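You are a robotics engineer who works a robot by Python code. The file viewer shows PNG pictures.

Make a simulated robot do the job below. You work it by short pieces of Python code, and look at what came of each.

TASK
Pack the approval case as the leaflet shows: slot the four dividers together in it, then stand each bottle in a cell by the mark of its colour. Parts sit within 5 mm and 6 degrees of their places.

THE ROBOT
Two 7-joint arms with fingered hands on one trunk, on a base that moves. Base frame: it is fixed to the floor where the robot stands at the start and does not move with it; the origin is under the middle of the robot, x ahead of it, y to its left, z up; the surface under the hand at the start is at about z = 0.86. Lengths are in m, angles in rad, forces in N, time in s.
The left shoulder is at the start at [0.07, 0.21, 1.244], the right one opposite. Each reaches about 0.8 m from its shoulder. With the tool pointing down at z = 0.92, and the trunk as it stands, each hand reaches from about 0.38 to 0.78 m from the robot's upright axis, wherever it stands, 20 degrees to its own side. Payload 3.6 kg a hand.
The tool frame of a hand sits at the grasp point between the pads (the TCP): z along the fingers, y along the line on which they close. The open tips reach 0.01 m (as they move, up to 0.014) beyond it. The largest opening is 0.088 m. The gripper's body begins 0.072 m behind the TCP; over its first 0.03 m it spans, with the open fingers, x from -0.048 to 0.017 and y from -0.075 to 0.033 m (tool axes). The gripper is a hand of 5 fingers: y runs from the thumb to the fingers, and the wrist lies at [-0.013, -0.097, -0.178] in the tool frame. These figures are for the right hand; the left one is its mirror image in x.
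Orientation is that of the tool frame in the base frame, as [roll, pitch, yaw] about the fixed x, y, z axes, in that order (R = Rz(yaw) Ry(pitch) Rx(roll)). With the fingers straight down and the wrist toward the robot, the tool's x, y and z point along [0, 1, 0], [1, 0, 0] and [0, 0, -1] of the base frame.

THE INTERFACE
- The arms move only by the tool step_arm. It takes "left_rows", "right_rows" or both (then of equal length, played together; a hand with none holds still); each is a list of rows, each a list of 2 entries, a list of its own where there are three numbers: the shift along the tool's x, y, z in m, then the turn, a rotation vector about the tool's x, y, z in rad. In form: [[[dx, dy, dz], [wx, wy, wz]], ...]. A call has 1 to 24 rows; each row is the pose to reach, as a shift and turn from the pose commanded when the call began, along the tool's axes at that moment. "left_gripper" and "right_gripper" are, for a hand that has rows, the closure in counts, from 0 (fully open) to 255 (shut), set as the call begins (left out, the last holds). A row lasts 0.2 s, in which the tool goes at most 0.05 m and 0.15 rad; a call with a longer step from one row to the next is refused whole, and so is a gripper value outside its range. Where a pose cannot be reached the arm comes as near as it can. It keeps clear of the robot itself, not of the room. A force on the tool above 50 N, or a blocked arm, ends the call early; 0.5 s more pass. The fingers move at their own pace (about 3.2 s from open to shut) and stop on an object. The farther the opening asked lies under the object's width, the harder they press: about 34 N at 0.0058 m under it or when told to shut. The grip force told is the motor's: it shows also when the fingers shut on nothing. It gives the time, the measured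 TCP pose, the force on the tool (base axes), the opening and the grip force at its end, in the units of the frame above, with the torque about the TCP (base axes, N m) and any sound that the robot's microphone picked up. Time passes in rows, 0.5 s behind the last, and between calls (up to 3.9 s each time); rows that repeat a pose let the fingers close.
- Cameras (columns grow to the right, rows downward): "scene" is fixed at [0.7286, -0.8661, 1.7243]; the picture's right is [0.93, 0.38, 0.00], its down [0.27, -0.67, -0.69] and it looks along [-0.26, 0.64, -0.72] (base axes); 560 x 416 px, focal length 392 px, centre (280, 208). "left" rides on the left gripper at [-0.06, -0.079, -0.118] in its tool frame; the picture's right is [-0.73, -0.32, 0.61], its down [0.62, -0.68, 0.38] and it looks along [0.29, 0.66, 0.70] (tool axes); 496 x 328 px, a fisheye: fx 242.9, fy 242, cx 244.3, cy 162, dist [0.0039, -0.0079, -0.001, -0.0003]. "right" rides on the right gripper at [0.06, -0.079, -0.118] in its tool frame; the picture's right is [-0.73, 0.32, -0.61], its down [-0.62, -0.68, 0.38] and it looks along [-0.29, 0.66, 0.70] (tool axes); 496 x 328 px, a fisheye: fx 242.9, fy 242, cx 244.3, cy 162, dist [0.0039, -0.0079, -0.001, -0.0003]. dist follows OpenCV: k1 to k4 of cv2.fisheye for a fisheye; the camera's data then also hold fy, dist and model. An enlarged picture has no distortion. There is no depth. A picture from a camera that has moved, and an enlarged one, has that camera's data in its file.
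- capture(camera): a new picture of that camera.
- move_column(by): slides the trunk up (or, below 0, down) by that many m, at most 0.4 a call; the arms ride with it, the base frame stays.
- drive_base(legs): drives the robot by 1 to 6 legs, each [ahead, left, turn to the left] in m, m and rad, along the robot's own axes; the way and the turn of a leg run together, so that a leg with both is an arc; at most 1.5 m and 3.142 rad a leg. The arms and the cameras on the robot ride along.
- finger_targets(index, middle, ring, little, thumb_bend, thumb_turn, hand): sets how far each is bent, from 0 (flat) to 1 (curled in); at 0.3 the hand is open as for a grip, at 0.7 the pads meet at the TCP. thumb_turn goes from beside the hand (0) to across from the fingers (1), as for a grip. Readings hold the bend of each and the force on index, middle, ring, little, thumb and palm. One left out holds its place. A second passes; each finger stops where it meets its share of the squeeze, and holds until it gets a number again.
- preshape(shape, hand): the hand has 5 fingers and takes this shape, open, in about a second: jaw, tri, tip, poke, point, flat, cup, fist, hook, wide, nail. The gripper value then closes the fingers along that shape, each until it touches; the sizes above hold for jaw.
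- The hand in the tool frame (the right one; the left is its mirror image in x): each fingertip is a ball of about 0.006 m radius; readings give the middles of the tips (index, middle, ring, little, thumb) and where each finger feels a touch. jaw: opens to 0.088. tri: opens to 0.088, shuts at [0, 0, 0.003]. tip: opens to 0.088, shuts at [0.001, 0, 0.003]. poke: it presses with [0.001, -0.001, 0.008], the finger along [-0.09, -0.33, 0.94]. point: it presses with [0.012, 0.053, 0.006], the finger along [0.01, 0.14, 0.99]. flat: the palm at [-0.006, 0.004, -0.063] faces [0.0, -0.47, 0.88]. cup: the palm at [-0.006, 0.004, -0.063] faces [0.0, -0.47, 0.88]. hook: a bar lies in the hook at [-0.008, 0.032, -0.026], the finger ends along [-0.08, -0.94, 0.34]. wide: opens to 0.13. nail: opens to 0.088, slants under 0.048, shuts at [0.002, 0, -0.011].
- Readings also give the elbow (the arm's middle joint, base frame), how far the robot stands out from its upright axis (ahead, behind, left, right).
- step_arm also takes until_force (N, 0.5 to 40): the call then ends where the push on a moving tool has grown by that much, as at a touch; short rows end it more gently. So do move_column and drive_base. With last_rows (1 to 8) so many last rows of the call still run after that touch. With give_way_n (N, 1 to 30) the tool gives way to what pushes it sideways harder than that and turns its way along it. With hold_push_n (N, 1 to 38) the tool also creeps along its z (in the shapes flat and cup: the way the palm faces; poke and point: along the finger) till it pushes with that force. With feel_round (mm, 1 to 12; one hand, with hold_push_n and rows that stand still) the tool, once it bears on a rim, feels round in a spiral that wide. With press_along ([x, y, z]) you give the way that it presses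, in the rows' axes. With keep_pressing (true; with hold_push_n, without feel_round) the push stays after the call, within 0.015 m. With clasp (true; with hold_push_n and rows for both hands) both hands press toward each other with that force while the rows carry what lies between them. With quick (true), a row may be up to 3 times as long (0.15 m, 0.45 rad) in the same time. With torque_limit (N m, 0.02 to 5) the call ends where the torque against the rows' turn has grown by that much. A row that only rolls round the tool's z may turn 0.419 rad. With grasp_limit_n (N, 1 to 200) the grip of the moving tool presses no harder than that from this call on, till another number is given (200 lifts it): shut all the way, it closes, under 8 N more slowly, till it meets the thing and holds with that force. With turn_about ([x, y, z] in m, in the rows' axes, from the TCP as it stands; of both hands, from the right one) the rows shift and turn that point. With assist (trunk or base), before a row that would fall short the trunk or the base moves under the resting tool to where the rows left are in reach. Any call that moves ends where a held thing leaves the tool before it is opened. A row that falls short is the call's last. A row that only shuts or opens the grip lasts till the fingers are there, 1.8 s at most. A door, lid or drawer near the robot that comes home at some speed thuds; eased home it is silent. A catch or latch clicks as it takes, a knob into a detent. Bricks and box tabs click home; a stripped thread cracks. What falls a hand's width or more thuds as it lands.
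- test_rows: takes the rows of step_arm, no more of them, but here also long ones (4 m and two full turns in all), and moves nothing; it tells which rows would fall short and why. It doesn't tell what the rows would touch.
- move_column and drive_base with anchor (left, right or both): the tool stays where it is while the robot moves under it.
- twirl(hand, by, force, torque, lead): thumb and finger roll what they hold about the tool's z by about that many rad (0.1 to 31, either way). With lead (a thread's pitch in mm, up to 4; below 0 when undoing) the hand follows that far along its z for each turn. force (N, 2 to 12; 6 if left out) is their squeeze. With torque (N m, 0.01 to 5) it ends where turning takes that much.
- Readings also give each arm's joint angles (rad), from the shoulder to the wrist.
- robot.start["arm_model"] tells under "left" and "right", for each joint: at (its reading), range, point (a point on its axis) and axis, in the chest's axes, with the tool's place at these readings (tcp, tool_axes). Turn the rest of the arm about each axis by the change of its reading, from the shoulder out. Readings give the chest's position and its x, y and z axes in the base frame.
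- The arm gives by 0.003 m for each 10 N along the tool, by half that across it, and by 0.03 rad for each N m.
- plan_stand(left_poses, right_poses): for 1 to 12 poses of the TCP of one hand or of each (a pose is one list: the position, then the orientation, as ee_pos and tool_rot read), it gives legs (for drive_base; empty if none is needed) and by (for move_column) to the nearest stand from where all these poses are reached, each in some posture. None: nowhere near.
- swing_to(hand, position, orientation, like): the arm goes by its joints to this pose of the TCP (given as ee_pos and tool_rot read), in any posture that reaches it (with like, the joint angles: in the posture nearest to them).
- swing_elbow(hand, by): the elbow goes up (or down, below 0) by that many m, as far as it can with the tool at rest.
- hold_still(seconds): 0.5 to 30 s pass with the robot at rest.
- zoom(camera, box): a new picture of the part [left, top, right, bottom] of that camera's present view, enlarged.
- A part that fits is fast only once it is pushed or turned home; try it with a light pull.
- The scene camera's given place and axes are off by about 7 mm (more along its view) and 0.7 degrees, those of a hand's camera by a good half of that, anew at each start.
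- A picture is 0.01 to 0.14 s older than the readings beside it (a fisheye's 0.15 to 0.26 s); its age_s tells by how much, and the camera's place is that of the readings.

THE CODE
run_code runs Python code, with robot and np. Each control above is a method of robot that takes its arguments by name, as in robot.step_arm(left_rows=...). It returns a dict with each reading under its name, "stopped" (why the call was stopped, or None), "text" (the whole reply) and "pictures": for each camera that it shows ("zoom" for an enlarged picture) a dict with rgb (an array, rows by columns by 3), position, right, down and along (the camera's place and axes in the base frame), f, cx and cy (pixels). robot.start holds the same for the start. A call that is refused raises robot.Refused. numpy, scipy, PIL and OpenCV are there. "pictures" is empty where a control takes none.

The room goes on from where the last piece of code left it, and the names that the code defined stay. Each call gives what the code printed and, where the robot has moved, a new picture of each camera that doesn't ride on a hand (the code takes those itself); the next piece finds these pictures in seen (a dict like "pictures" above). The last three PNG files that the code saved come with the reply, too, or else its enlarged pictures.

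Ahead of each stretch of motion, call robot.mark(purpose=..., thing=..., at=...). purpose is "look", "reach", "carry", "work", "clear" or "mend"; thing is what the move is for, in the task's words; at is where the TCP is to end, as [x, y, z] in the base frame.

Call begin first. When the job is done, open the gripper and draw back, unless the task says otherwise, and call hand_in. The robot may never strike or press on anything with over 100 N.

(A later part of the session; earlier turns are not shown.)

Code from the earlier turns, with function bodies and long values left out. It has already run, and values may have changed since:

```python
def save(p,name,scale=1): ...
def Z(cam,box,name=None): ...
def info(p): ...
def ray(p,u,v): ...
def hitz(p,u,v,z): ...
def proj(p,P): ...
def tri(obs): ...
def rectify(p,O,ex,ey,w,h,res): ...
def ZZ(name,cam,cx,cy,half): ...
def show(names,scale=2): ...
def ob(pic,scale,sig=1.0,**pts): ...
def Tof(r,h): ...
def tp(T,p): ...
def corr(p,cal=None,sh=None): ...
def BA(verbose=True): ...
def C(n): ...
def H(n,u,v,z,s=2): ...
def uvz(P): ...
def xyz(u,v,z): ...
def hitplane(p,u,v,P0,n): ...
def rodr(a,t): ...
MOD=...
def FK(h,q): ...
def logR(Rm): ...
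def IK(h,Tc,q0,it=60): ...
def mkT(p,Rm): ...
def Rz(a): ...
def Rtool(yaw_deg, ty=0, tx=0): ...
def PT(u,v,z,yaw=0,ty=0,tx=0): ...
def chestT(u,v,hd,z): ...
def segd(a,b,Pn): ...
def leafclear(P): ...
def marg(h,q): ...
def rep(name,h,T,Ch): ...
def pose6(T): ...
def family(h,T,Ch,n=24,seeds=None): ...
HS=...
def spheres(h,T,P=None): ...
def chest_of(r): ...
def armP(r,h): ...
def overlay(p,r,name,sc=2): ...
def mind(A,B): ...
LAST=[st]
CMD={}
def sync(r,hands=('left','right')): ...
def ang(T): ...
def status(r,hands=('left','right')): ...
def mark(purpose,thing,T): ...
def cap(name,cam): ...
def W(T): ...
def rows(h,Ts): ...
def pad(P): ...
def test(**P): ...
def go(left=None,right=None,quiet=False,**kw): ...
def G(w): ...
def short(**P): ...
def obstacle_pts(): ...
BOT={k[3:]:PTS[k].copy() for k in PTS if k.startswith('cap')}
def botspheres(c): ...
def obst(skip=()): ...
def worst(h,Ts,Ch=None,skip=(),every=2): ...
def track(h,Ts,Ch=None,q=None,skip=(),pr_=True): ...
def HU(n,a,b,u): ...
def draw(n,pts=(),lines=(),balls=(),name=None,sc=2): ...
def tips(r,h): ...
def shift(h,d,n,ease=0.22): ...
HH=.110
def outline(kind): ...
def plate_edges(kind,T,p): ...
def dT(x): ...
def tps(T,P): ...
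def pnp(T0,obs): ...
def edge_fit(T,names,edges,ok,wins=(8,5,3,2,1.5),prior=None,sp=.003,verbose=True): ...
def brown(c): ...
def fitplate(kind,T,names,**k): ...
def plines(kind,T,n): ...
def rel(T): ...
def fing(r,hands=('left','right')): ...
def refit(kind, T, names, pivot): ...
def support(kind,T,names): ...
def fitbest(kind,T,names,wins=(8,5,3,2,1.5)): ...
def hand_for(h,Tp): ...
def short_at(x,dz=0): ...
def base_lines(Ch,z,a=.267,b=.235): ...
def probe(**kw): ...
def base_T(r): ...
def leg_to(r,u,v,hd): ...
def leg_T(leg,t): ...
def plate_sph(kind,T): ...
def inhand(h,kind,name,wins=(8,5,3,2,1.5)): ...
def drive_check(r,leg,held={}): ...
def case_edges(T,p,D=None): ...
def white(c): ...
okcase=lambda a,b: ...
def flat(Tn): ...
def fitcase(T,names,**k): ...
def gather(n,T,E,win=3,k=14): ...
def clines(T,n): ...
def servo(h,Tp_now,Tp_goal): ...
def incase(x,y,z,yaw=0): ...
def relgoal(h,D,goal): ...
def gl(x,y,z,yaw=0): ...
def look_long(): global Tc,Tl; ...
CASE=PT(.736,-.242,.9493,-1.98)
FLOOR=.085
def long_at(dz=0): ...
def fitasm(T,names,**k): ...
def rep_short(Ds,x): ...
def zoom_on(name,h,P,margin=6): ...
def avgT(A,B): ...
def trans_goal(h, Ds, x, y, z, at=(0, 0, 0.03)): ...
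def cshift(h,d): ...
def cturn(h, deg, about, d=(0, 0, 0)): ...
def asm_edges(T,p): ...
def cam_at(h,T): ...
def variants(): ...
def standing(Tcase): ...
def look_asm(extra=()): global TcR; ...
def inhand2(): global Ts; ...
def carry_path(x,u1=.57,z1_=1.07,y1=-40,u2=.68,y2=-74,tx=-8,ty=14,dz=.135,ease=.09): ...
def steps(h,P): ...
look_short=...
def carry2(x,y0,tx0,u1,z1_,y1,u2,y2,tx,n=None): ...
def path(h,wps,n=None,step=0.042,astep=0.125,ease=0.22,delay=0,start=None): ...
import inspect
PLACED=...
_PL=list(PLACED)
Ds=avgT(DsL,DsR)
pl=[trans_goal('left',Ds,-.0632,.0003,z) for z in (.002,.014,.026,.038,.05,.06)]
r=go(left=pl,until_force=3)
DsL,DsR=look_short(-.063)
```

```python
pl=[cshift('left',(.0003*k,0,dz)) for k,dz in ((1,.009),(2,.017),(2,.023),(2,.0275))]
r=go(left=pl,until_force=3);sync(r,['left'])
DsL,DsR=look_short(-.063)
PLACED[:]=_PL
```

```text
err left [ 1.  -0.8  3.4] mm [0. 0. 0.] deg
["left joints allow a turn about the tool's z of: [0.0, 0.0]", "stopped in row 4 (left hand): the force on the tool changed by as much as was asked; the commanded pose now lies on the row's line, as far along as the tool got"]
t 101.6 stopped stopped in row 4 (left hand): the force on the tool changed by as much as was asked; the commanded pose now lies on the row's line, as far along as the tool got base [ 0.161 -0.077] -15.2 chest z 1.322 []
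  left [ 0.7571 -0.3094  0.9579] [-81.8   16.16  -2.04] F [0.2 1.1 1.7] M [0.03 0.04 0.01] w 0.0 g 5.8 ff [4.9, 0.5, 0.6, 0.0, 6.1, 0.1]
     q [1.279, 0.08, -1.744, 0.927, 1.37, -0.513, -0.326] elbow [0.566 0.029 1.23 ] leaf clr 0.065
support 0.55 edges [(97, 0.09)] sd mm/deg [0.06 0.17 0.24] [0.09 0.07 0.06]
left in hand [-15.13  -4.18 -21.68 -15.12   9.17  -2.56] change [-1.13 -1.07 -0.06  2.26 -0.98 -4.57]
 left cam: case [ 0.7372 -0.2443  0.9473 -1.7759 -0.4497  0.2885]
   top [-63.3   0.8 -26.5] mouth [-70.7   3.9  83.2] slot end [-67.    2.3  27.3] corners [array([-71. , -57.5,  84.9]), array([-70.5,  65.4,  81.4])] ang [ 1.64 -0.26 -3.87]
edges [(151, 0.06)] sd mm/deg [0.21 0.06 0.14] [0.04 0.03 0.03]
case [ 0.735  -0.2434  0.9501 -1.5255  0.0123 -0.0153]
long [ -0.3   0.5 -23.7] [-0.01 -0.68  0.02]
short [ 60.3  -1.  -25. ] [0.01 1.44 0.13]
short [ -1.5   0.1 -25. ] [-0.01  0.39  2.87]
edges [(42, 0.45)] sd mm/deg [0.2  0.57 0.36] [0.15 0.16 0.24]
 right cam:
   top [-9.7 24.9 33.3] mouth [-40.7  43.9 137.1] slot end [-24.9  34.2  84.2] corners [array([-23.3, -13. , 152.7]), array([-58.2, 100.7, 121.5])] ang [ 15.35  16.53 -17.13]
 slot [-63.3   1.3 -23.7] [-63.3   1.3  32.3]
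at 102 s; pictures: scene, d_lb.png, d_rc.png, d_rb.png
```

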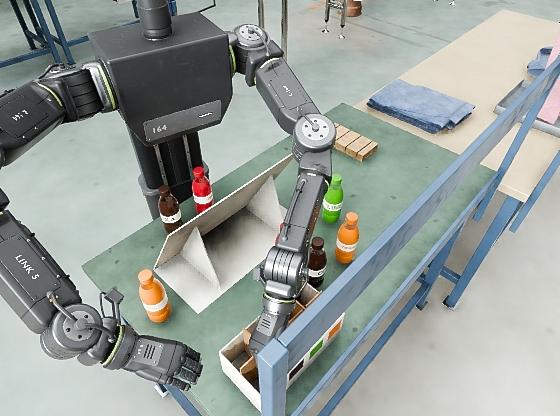

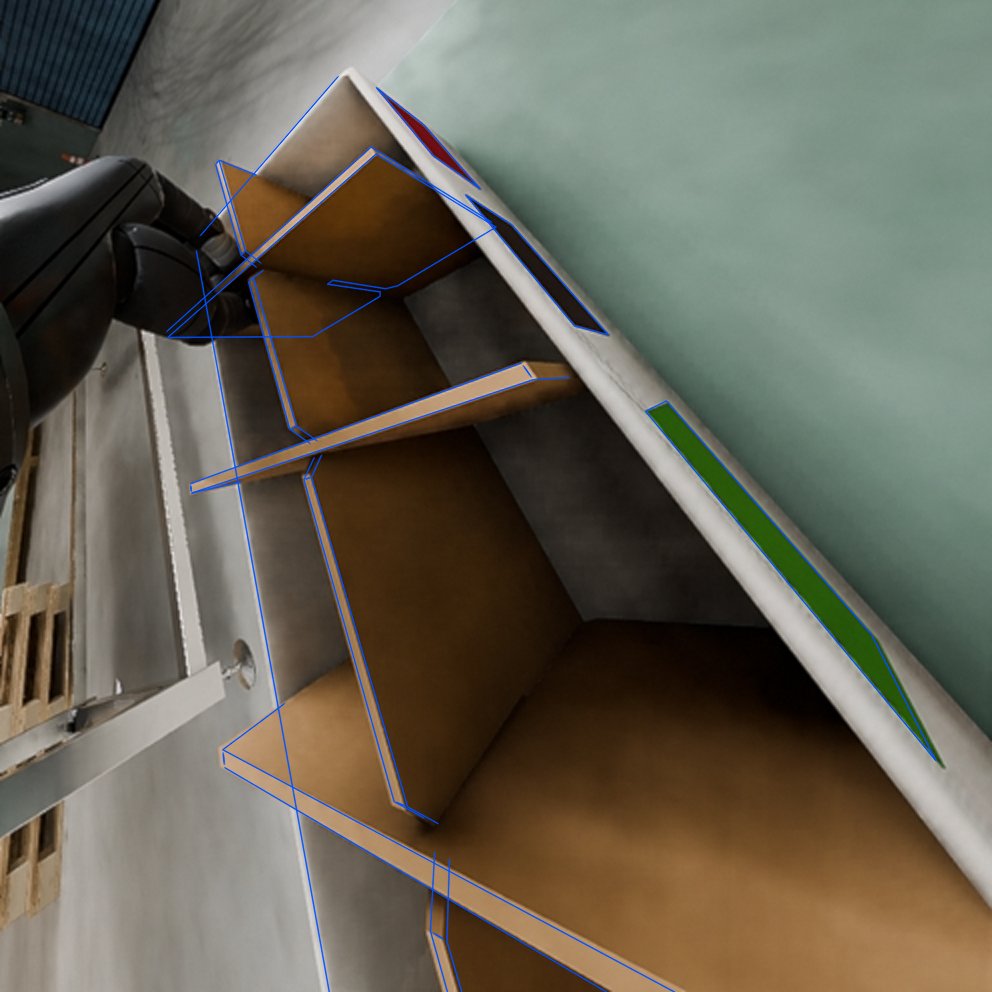

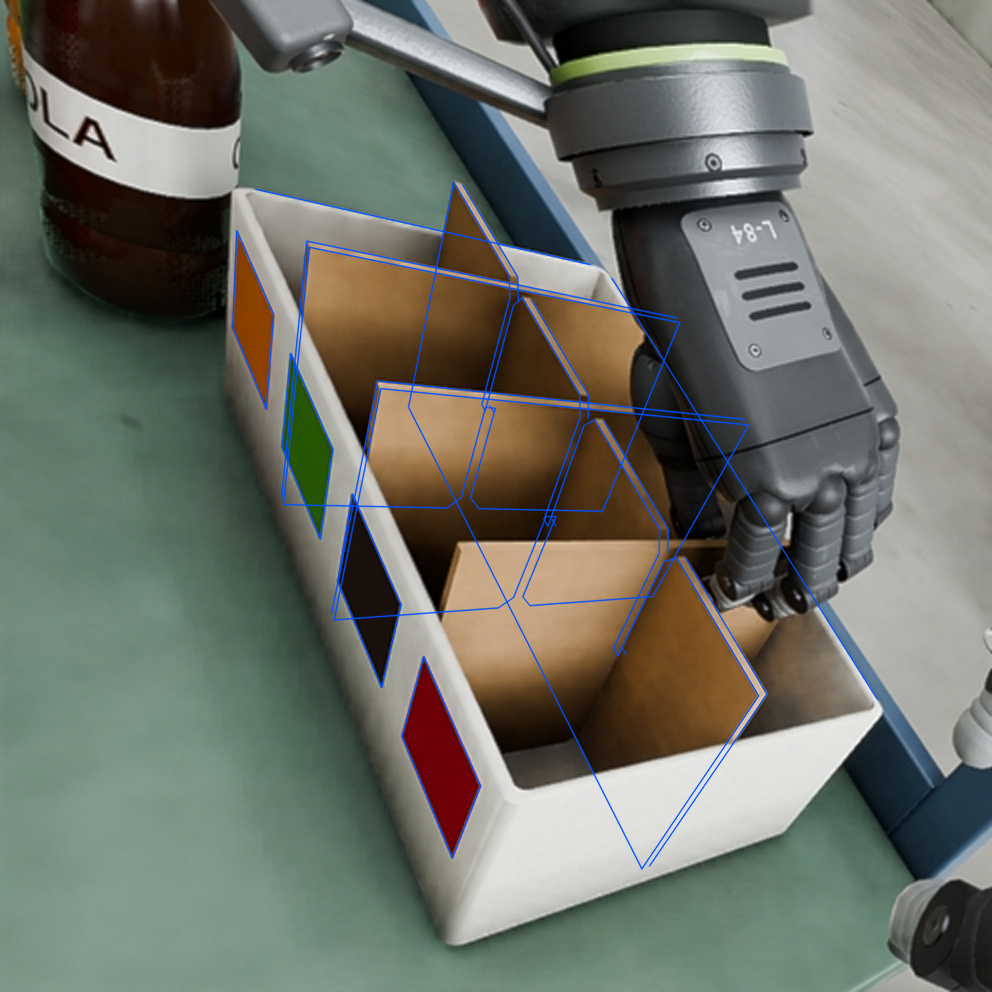

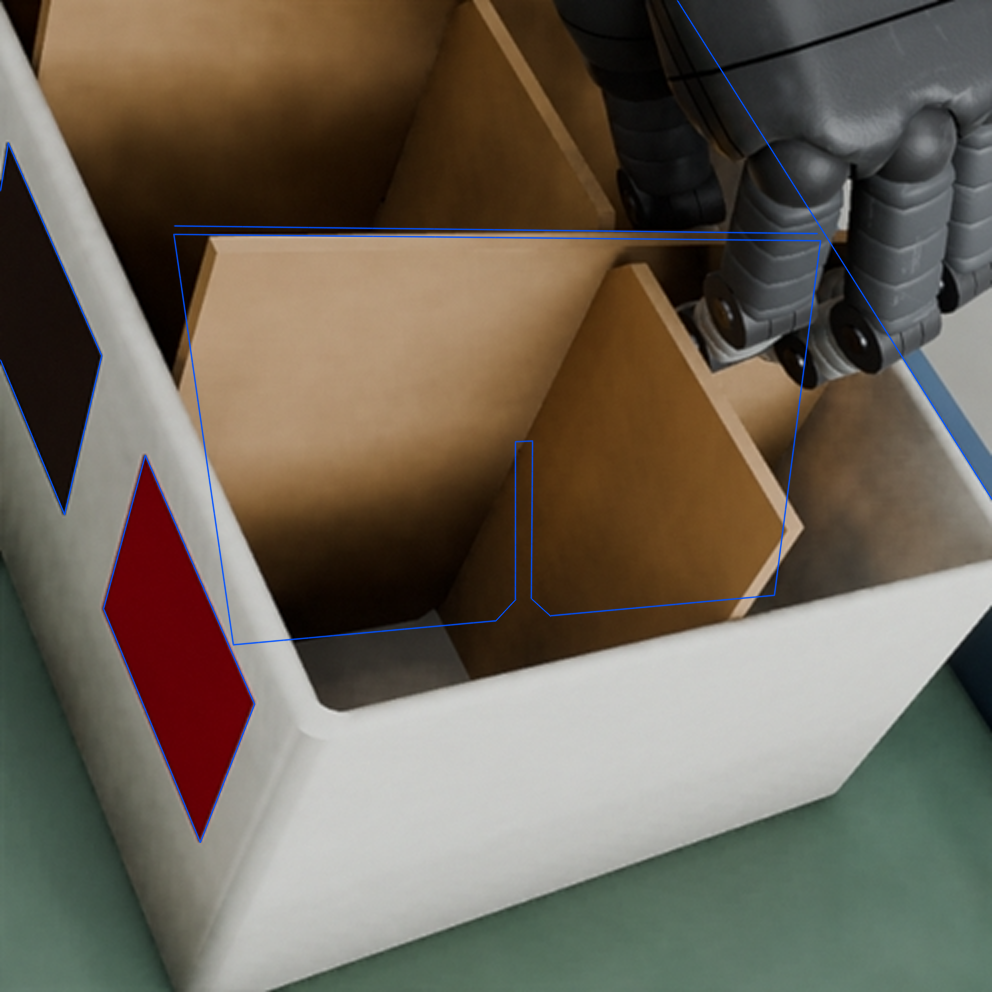

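```python
fing(r,['left'])
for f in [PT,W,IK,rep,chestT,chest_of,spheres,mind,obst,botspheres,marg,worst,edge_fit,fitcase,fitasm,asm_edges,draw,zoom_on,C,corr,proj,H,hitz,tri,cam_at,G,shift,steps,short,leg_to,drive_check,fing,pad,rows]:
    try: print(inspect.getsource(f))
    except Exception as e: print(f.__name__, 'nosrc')
print({k:uvz(np.array(v)) for k,v in BOT.items()})
print(HS)
print([(j['range']) for j in robot.start['arm_model']['left']['joints']] if 'joints' in robot.start['arm_model']['left'] else robot.start['arm_model']['left'])
```

```text
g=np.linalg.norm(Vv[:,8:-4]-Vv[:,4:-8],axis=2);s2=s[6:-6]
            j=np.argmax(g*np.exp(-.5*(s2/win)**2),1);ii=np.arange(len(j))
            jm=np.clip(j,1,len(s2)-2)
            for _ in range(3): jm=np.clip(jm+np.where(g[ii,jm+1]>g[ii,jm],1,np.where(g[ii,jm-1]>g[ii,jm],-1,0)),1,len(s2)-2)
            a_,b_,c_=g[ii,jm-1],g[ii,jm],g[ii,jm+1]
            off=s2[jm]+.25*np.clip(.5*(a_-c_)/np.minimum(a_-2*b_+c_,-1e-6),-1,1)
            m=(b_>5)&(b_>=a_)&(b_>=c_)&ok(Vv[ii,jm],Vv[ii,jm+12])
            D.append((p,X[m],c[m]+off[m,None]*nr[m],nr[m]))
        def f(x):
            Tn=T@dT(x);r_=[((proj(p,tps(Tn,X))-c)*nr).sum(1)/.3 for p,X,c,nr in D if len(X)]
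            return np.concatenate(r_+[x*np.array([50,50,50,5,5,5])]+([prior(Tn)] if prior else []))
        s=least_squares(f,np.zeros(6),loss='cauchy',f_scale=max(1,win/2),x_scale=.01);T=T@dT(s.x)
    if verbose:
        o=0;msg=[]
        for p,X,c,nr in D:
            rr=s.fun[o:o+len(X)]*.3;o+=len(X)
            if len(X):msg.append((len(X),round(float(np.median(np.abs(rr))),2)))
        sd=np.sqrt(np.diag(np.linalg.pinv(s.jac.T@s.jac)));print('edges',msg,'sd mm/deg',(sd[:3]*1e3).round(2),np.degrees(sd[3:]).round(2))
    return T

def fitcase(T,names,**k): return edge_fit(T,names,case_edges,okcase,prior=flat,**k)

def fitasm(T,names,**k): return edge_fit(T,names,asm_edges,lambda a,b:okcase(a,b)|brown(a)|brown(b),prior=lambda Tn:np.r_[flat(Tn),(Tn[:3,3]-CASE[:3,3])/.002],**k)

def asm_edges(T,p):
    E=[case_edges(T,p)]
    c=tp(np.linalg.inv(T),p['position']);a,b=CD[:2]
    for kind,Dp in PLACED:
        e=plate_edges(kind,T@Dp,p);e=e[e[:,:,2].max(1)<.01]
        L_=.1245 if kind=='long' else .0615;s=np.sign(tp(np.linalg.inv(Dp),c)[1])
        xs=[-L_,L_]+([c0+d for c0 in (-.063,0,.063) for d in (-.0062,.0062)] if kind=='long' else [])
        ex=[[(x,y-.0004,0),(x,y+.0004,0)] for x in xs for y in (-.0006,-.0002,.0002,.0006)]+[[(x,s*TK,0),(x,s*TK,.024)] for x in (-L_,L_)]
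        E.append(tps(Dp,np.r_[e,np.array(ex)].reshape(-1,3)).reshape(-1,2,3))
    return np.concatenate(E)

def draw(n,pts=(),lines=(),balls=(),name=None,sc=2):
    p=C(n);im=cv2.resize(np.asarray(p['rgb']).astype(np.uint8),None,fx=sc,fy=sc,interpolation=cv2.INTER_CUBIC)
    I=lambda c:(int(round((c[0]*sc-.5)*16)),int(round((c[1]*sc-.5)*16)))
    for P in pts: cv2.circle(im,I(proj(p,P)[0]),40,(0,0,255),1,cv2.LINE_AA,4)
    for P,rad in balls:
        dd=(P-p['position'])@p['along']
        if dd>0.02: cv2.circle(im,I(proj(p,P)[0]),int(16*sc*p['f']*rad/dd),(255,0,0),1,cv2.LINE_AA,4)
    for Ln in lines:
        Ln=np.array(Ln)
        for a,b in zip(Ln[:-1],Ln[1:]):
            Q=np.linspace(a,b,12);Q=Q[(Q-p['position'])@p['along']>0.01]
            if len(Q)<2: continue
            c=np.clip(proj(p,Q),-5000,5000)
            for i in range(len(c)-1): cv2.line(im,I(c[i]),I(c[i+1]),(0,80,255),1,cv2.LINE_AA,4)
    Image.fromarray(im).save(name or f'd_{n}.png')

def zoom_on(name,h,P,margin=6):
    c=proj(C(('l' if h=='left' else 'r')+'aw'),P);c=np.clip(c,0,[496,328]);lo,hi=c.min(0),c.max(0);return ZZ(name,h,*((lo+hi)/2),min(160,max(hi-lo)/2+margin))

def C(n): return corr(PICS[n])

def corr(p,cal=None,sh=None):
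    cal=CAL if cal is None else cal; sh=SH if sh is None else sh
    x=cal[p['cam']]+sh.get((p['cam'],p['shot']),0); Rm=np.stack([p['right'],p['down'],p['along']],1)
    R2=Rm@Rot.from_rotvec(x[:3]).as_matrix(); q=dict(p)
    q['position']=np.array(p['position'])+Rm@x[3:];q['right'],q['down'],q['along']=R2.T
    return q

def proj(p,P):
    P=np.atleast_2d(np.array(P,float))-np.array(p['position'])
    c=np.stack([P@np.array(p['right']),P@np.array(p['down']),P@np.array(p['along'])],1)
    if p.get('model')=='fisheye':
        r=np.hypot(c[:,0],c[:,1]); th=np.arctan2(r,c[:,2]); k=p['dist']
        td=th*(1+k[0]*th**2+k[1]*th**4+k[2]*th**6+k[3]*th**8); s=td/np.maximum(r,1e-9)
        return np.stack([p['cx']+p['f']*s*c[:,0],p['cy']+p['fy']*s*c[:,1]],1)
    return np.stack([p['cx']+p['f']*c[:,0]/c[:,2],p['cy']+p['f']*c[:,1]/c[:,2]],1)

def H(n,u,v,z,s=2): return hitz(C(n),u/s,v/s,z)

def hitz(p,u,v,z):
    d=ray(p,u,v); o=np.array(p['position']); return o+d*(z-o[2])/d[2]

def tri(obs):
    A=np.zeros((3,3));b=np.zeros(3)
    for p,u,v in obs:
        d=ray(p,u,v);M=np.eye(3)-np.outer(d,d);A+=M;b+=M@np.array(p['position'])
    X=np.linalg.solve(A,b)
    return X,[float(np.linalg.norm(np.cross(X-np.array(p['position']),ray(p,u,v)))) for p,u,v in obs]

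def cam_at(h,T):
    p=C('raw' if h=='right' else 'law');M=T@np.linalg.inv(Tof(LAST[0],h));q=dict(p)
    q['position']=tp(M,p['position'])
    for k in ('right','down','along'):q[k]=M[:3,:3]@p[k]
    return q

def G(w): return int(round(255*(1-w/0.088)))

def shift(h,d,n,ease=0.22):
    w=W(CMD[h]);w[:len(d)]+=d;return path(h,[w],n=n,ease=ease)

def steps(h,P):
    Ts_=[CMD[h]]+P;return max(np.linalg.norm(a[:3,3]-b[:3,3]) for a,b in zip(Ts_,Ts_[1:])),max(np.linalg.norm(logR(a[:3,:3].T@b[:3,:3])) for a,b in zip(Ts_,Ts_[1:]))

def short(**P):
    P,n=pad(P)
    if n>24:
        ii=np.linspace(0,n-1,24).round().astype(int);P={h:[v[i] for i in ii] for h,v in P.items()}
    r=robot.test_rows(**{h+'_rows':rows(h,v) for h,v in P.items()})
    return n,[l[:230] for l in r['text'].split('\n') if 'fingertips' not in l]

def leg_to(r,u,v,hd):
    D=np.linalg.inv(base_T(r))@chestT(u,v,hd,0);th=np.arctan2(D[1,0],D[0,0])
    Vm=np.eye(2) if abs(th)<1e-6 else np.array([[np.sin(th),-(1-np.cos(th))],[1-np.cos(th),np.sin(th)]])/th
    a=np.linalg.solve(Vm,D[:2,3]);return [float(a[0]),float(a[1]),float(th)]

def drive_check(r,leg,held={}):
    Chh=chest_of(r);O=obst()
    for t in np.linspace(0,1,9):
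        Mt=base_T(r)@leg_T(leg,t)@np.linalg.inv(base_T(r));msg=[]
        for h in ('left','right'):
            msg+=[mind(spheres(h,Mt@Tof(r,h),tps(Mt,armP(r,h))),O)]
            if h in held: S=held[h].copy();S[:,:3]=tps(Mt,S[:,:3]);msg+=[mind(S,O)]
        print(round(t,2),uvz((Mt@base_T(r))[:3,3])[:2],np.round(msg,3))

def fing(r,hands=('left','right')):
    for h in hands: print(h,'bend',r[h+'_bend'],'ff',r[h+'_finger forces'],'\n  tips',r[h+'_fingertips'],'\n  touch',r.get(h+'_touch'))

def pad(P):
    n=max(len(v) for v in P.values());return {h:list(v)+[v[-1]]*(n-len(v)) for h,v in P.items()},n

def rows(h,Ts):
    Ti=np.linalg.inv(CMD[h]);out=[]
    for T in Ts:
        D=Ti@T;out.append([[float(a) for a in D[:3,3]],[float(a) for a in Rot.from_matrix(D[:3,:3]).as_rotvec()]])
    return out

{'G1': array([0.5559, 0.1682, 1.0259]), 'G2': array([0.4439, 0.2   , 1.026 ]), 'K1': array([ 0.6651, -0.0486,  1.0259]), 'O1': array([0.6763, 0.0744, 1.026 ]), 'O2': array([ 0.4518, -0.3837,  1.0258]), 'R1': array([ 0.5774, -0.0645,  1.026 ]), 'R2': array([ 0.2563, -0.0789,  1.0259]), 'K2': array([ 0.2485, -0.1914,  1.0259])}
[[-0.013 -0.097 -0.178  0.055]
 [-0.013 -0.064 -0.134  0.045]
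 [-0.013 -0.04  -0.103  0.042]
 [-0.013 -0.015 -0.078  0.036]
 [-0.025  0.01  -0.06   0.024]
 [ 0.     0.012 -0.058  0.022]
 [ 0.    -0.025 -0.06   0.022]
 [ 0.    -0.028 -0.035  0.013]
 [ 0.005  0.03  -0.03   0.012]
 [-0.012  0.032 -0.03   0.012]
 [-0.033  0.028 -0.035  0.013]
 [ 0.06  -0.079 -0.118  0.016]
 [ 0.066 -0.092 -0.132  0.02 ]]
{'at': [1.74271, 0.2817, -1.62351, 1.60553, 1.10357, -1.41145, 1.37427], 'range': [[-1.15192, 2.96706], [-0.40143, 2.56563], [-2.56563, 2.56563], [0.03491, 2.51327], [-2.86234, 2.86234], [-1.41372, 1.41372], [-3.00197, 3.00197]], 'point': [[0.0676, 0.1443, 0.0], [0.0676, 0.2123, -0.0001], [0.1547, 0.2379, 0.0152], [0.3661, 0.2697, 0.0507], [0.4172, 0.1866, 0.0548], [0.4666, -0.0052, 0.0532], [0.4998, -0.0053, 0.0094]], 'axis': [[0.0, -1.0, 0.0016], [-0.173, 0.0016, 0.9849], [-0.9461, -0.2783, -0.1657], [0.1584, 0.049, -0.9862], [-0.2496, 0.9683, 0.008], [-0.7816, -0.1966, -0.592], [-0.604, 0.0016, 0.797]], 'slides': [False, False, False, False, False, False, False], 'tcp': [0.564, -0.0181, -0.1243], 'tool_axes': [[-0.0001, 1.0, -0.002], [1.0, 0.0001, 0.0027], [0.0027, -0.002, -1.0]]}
at 102 s; pictures: none, as the robot has not moved
```

```python
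fing(r,['left'])
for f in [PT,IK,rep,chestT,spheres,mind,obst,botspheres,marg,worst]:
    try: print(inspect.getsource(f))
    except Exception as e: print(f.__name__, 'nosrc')
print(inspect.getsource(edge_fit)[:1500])
```

```text
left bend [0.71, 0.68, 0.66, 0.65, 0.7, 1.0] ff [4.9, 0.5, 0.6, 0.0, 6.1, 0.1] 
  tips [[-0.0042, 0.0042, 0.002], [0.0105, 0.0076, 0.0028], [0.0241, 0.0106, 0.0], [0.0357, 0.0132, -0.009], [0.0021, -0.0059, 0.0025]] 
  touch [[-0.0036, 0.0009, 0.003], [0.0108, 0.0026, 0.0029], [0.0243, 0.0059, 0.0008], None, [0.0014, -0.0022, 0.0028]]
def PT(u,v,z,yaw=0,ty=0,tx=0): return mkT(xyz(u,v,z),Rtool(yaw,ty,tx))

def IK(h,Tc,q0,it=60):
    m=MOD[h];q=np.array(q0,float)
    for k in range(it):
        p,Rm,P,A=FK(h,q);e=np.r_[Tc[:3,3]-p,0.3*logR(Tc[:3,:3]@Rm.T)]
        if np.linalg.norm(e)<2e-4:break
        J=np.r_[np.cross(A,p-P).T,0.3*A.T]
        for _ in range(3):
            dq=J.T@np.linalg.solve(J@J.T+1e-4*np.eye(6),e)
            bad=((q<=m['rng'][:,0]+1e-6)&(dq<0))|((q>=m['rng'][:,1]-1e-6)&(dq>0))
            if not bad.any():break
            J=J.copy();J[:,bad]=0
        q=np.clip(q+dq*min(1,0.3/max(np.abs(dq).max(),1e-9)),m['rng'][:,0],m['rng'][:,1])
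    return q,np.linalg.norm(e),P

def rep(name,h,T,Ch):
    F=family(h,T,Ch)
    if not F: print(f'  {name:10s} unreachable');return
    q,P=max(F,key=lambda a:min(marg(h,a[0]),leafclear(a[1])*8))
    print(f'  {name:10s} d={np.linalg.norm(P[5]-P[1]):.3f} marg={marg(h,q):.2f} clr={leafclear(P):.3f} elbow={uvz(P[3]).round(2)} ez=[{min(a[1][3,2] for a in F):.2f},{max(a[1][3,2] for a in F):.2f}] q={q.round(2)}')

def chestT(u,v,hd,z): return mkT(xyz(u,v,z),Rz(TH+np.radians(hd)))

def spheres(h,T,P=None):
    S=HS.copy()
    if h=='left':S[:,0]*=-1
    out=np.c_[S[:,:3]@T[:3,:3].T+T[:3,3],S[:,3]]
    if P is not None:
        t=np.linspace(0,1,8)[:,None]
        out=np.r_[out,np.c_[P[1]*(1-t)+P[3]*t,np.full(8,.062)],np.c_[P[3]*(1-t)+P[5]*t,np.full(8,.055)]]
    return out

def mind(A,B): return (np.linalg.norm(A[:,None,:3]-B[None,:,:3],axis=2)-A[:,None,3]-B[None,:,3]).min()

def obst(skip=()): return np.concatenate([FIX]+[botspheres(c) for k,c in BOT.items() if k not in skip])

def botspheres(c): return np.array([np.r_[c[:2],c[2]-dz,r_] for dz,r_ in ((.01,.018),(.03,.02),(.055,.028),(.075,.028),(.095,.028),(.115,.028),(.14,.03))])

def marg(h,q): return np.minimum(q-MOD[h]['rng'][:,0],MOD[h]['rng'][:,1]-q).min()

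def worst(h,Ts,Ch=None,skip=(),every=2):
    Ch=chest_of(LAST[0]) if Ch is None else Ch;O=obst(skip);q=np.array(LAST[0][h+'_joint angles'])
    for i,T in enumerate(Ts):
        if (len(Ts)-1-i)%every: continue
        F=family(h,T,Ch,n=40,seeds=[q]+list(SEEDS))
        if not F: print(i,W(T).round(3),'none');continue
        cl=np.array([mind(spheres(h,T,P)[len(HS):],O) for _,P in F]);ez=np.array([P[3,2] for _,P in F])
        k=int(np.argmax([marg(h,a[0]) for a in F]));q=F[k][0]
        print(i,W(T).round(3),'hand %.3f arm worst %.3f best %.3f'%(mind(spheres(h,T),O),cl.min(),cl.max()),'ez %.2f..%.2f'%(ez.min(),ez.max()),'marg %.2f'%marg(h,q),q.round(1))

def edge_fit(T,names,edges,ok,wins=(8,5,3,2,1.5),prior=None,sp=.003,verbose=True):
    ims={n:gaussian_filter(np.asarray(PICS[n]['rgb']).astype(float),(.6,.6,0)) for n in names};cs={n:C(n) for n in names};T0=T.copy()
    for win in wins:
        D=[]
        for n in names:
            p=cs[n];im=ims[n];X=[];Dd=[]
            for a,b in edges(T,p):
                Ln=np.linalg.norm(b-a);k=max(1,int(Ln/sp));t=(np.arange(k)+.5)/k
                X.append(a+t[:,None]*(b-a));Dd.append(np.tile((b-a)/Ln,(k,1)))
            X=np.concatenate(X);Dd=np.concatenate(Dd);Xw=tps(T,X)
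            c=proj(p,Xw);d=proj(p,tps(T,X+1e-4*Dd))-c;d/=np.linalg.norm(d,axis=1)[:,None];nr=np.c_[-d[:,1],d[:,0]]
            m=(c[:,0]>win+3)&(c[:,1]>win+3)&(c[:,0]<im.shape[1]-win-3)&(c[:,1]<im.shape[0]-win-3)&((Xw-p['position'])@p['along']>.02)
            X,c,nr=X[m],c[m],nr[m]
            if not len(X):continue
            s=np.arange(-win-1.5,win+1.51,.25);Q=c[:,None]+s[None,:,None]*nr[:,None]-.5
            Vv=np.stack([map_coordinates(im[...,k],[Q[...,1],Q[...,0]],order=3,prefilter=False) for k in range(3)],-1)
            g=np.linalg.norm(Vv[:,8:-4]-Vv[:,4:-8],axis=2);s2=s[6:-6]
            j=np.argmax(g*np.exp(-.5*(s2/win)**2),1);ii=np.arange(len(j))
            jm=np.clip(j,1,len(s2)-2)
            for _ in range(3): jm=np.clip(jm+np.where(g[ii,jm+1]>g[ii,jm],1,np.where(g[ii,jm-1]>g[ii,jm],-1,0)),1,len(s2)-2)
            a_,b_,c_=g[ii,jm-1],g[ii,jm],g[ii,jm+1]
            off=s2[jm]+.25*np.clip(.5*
at 102 s; pictures: none, as the robot has not moved
```

```python
cap('sc','scene')
c=proj(C('sc'),BOT['O2']-[0,0,.08])[0];ZZ('o2','scene',c[0],c[1],36)
c=proj(C('sc'),(BOT['O1']+BOT['G1'])/2-[0,0,.08])[0];ZZ('o1','scene',c[0],c[1],55)
cap('raw','right')
c=proj(C('raw'),BOT['K1']-[0,0,.08])[0];print(c);ZZ('k1','right',c[0],c[1],75)
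show(['o2','o1','k1'])
```

```text
[70.1619 37.8405]
at 102 s; pictures: v0_o2.png, v1_o1.png, v2_k1.png
```

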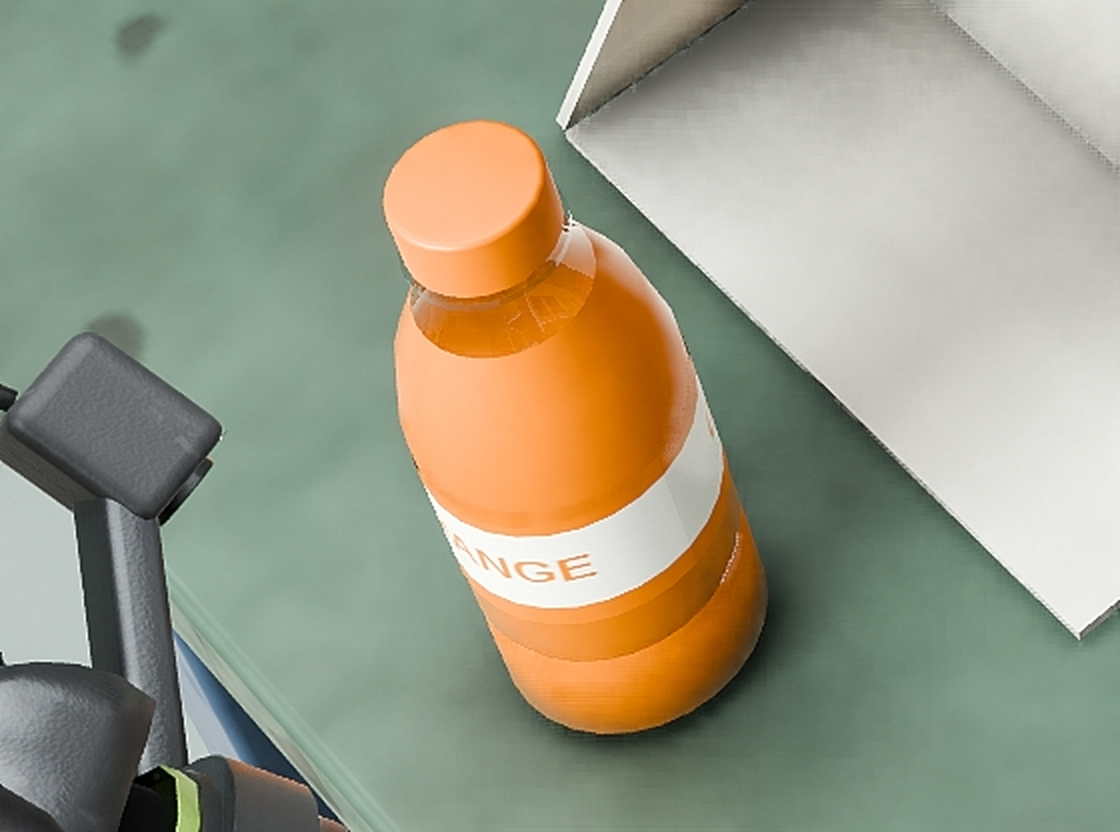

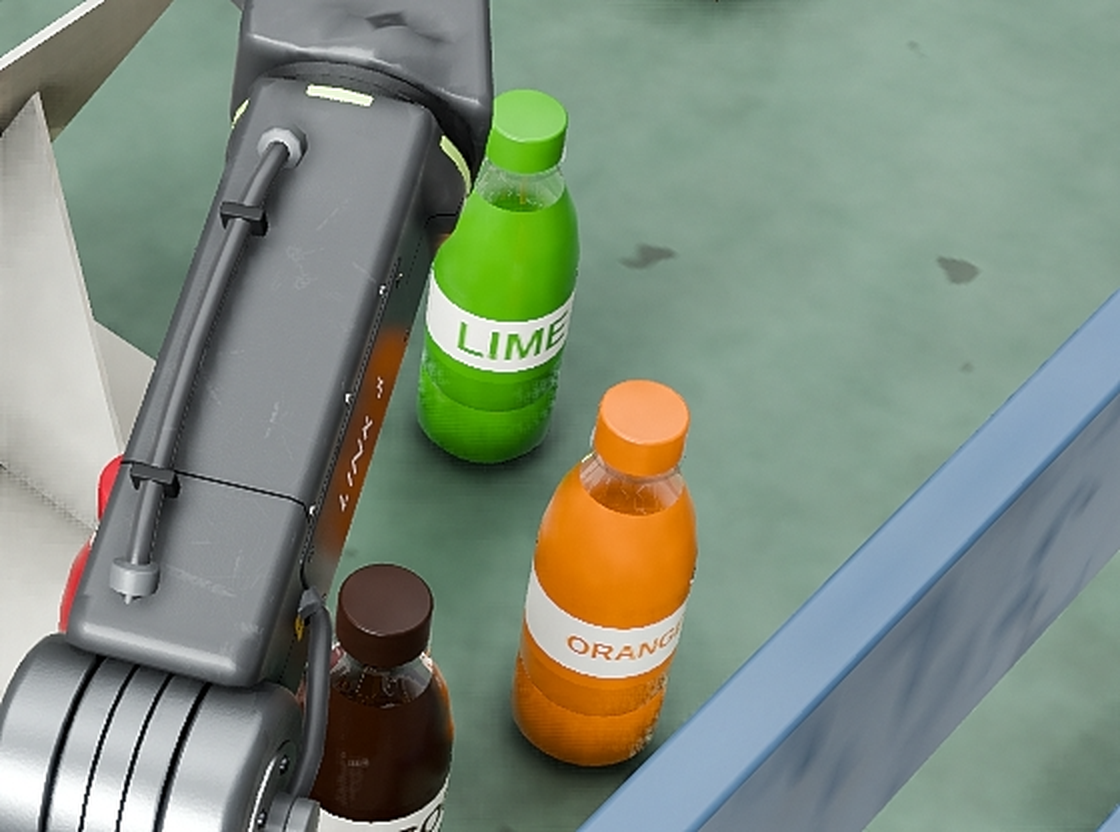

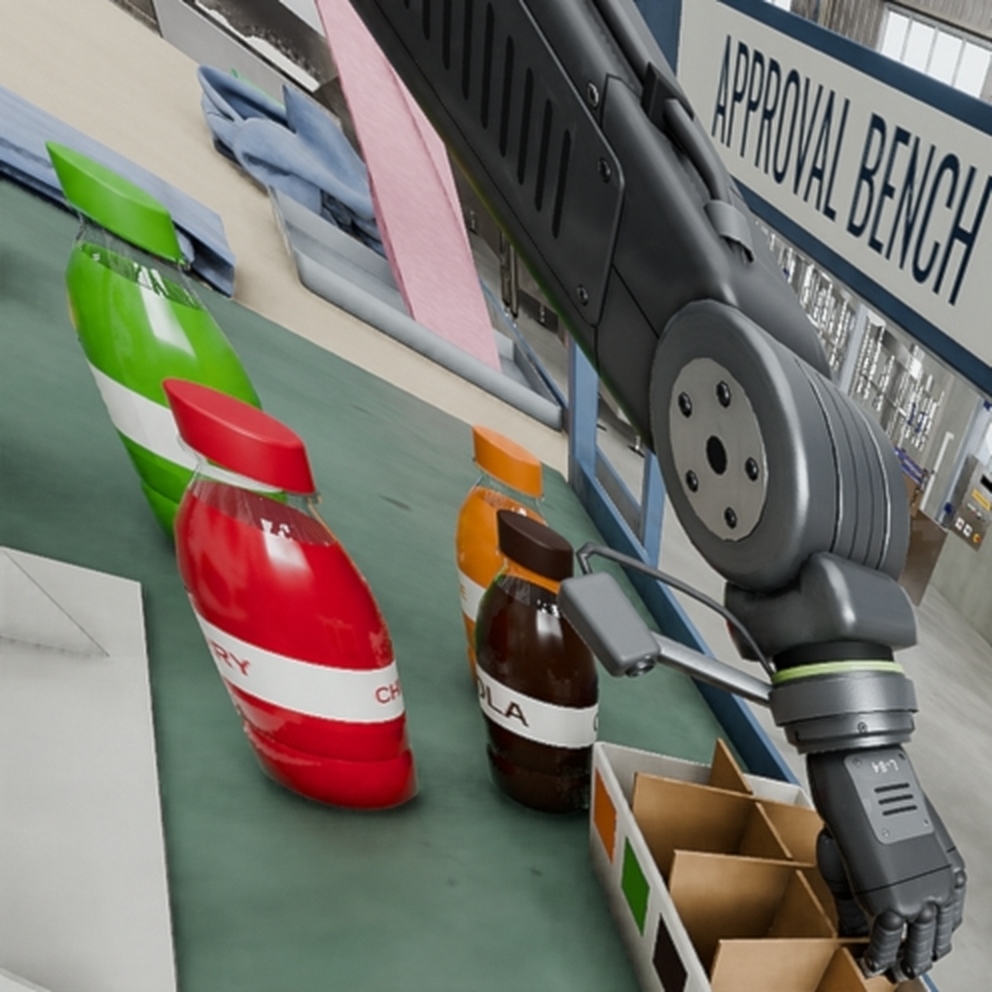

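```python
COL={'O':.0945,'G':.0315,'K':-.0315,'R':-.0945}
def cell(c,row): return uvz(tp(CASE,(COL[c],row*.0315,0)))
Ch=chest_of(LAST[0])
def scan(h,uv,zs,yaws,ty=0,tx=0,Ch=None,skip=()):
    Ch=chest_of(LAST[0]) if Ch is None else Ch;O=obst(skip)
    for yw in yaws:
        msg=[]
        for z in zs:
            T=PT(uv[0],uv[1],z,yw,ty,tx);F=family(h,T,Ch,n=24)
            if not F: msg.append('   none          ');continue
            q,P=max(F,key=lambda a:marg(h,a[0]));S=spheres(h,T,P)
            msg.append('m%.2f h%.3f a%.3f j%d'%(marg(h,q),mind(S[:len(HS)],O),mind(S[len(HS):],O),np.argmin(np.minimum(q-MOD[h]['rng'][:,0],MOD[h]['rng'][:,1]-q))+1))
        print('  yaw',yw,' | '.join(msg))
import time;t0=time.time()
for k in ('G1','G2','O1'):
    print(k);scan('left',uvz(BOT[k]),(1.02,1.21),(-110,-80,-50,-20,10),skip=(k,))
print('Gfar',cell('G',1));scan('left',cell('G',1),(1.024,1.16,1.21),(-80,-60,-40,-20))
print(time.time()-t0)
```

```text
G1
  yaw -110 m0.51 h0.078 a0.152 j4 | m0.18 h0.122 a0.214 j5
  yaw -80 m0.36 h0.083 a0.137 j4 | m0.29 h0.129 a0.214 j4
  yaw -50 m0.18 h0.071 a0.111 j4 | m0.11 h0.139 a0.214 j4
  yaw -20 m0.02 h0.026 a0.077 j4 |    none          
  yaw 10    none           |    none          
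G2
  yaw -110 m0.22 h0.051 a0.143 j4 | m0.15 h0.121 a0.214 j4
  yaw -80 m0.13 h0.054 a0.157 j4 | m0.05 h0.122 a0.214 j4
  yaw -50 m0.00 h0.054 a0.158 j4 |    none          
  yaw -20    none           |    none          
  yaw 10    none           |    none          
O1
  yaw -110 m0.43 h0.066 a0.080 j6 | m0.15 h0.105 a0.105 j6
  yaw -80 m0.69 h0.069 a0.129 j6 | m0.35 h0.128 a0.148 j3
  yaw -50 m0.48 h0.069 a0.113 j4 | m0.42 h0.123 a0.192 j4
  yaw -20 m0.34 h0.069 a0.076 j4 | m0.27 h0.128 a0.209 j4
  yaw 10 m0.22 h0.066 a0.066 j3 | m0.12 h0.136 a0.213 j6
Gfar [ 0.7686 -0.2116  0.9493]
  yaw -80 m0.70 h0.036 a0.037 j6 | m0.60 h0.037 a0.044 j6 | m0.54 h0.036 a0.071 j6
  yaw -60 m0.76 h0.069 a0.069 j6 | m0.66 h0.033 a0.075 j6 | m0.61 h0.031 a0.097 j6
  yaw -40 m0.65 h0.092 a0.098 j3 | m0.60 h0.033 a0.102 j6 | m0.57 h0.031 a0.121 j6
  yaw -20 m0.53 h0.103 a0.118 j6 | m0.48 h0.038 a0.122 j6 | m0.47 h0.036 a0.139 j6
0.7513787746429443
at 102 s; pictures: none, as the robot has not moved
```

```python
T=CMD['left'].copy();T[2,3]+=.06
mark('clear','third cross divider',T)
r=go(left=[CMD['left']],left_gripper=G(.024))
print(r['left_width'],r['left_finger forces'])
if max(r['left_finger forces'])<1.0:
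    r=go(left=shift('left',(0,0,.06),3))
    PLACED[:]=_PL+[('short',gl(-.0636,.0005,FLOOR-HH,90))]
    look_asm()
    cap('law','left');zoom_on('lb','left',tps(CASE,[(x,y,z) for x in (-.13,.10) for y in (-.067,.067) for z in (-.025,.0)]));show(['lb','rc'])
```

```text
err left [ 0.5  0.2 -0.5] mm [0. 0. 0.] deg
["left joints allow a turn about the tool's z of: [0.0, 0.0]"]
t 102.4 stopped None base [ 0.161 -0.077] -15.2 chest z 1.322 []
  left [ 0.7576 -0.3092  0.9574] [-81.8   16.16  -2.04] F [ 0.7 -0.6  0.7] M [-0.   -0.02 -0.01] w 0.007 g 0.0 ff [0.0, 0.0, 0.1, 0.1, 0.1, 0.0]
     q [1.278, 0.08, -1.744, 0.927, 1.37, -0.513, -0.326] elbow [0.566 0.029 1.23 ] leaf clr 0.065
0.007 [0.0, 0.0, 0.1, 0.1, 0.1, 0.0]
  err left [-1.4  0.8 -0.4] mm [-0.    0.   -0.06] deg
["left joints allow a turn about the tool's z of: [0.698, 0.0]"]
t 103.9 stopped None base [ 0.161 -0.077] -15.2 chest z 1.3221 []
  left [ 0.7557 -0.3085  1.0175] [-81.86  16.16  -2.04] F [ 0.  -0.1  1.1] M [-0.02  0.   -0.04] w 0.0231 g 0.0 ff [0.0, 0.0, 0.0, 0.1, 0.0, 0.0]
     q [1.384, 0.152, -1.712, 1.093, 1.332, -0.614, -0.218] elbow [0.577 0.048 1.263] leaf clr 0.093
edges [(182, 0.05)] sd mm/deg [0.19 0.05 0.11] [0.04 0.03 0.02]
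case [ 0.735  -0.2434  0.9499 -1.5256  0.0004 -0.0271]
long [ -1.5  -0.4 -25. ] [-0.24 -0.44 -0.23]
short [ 61.4  -0.8 -24.4] [-0.01  1.25  0.69]
short [ -1.5   0.1 -25. ] [0.   0.23 1.85]
short [-64.6   0.7 -25. ] [-0.19  0.96  0.01]
at 104 s; pictures: scene, d_rc.png, v0_lb.png, v1_rc.png
```

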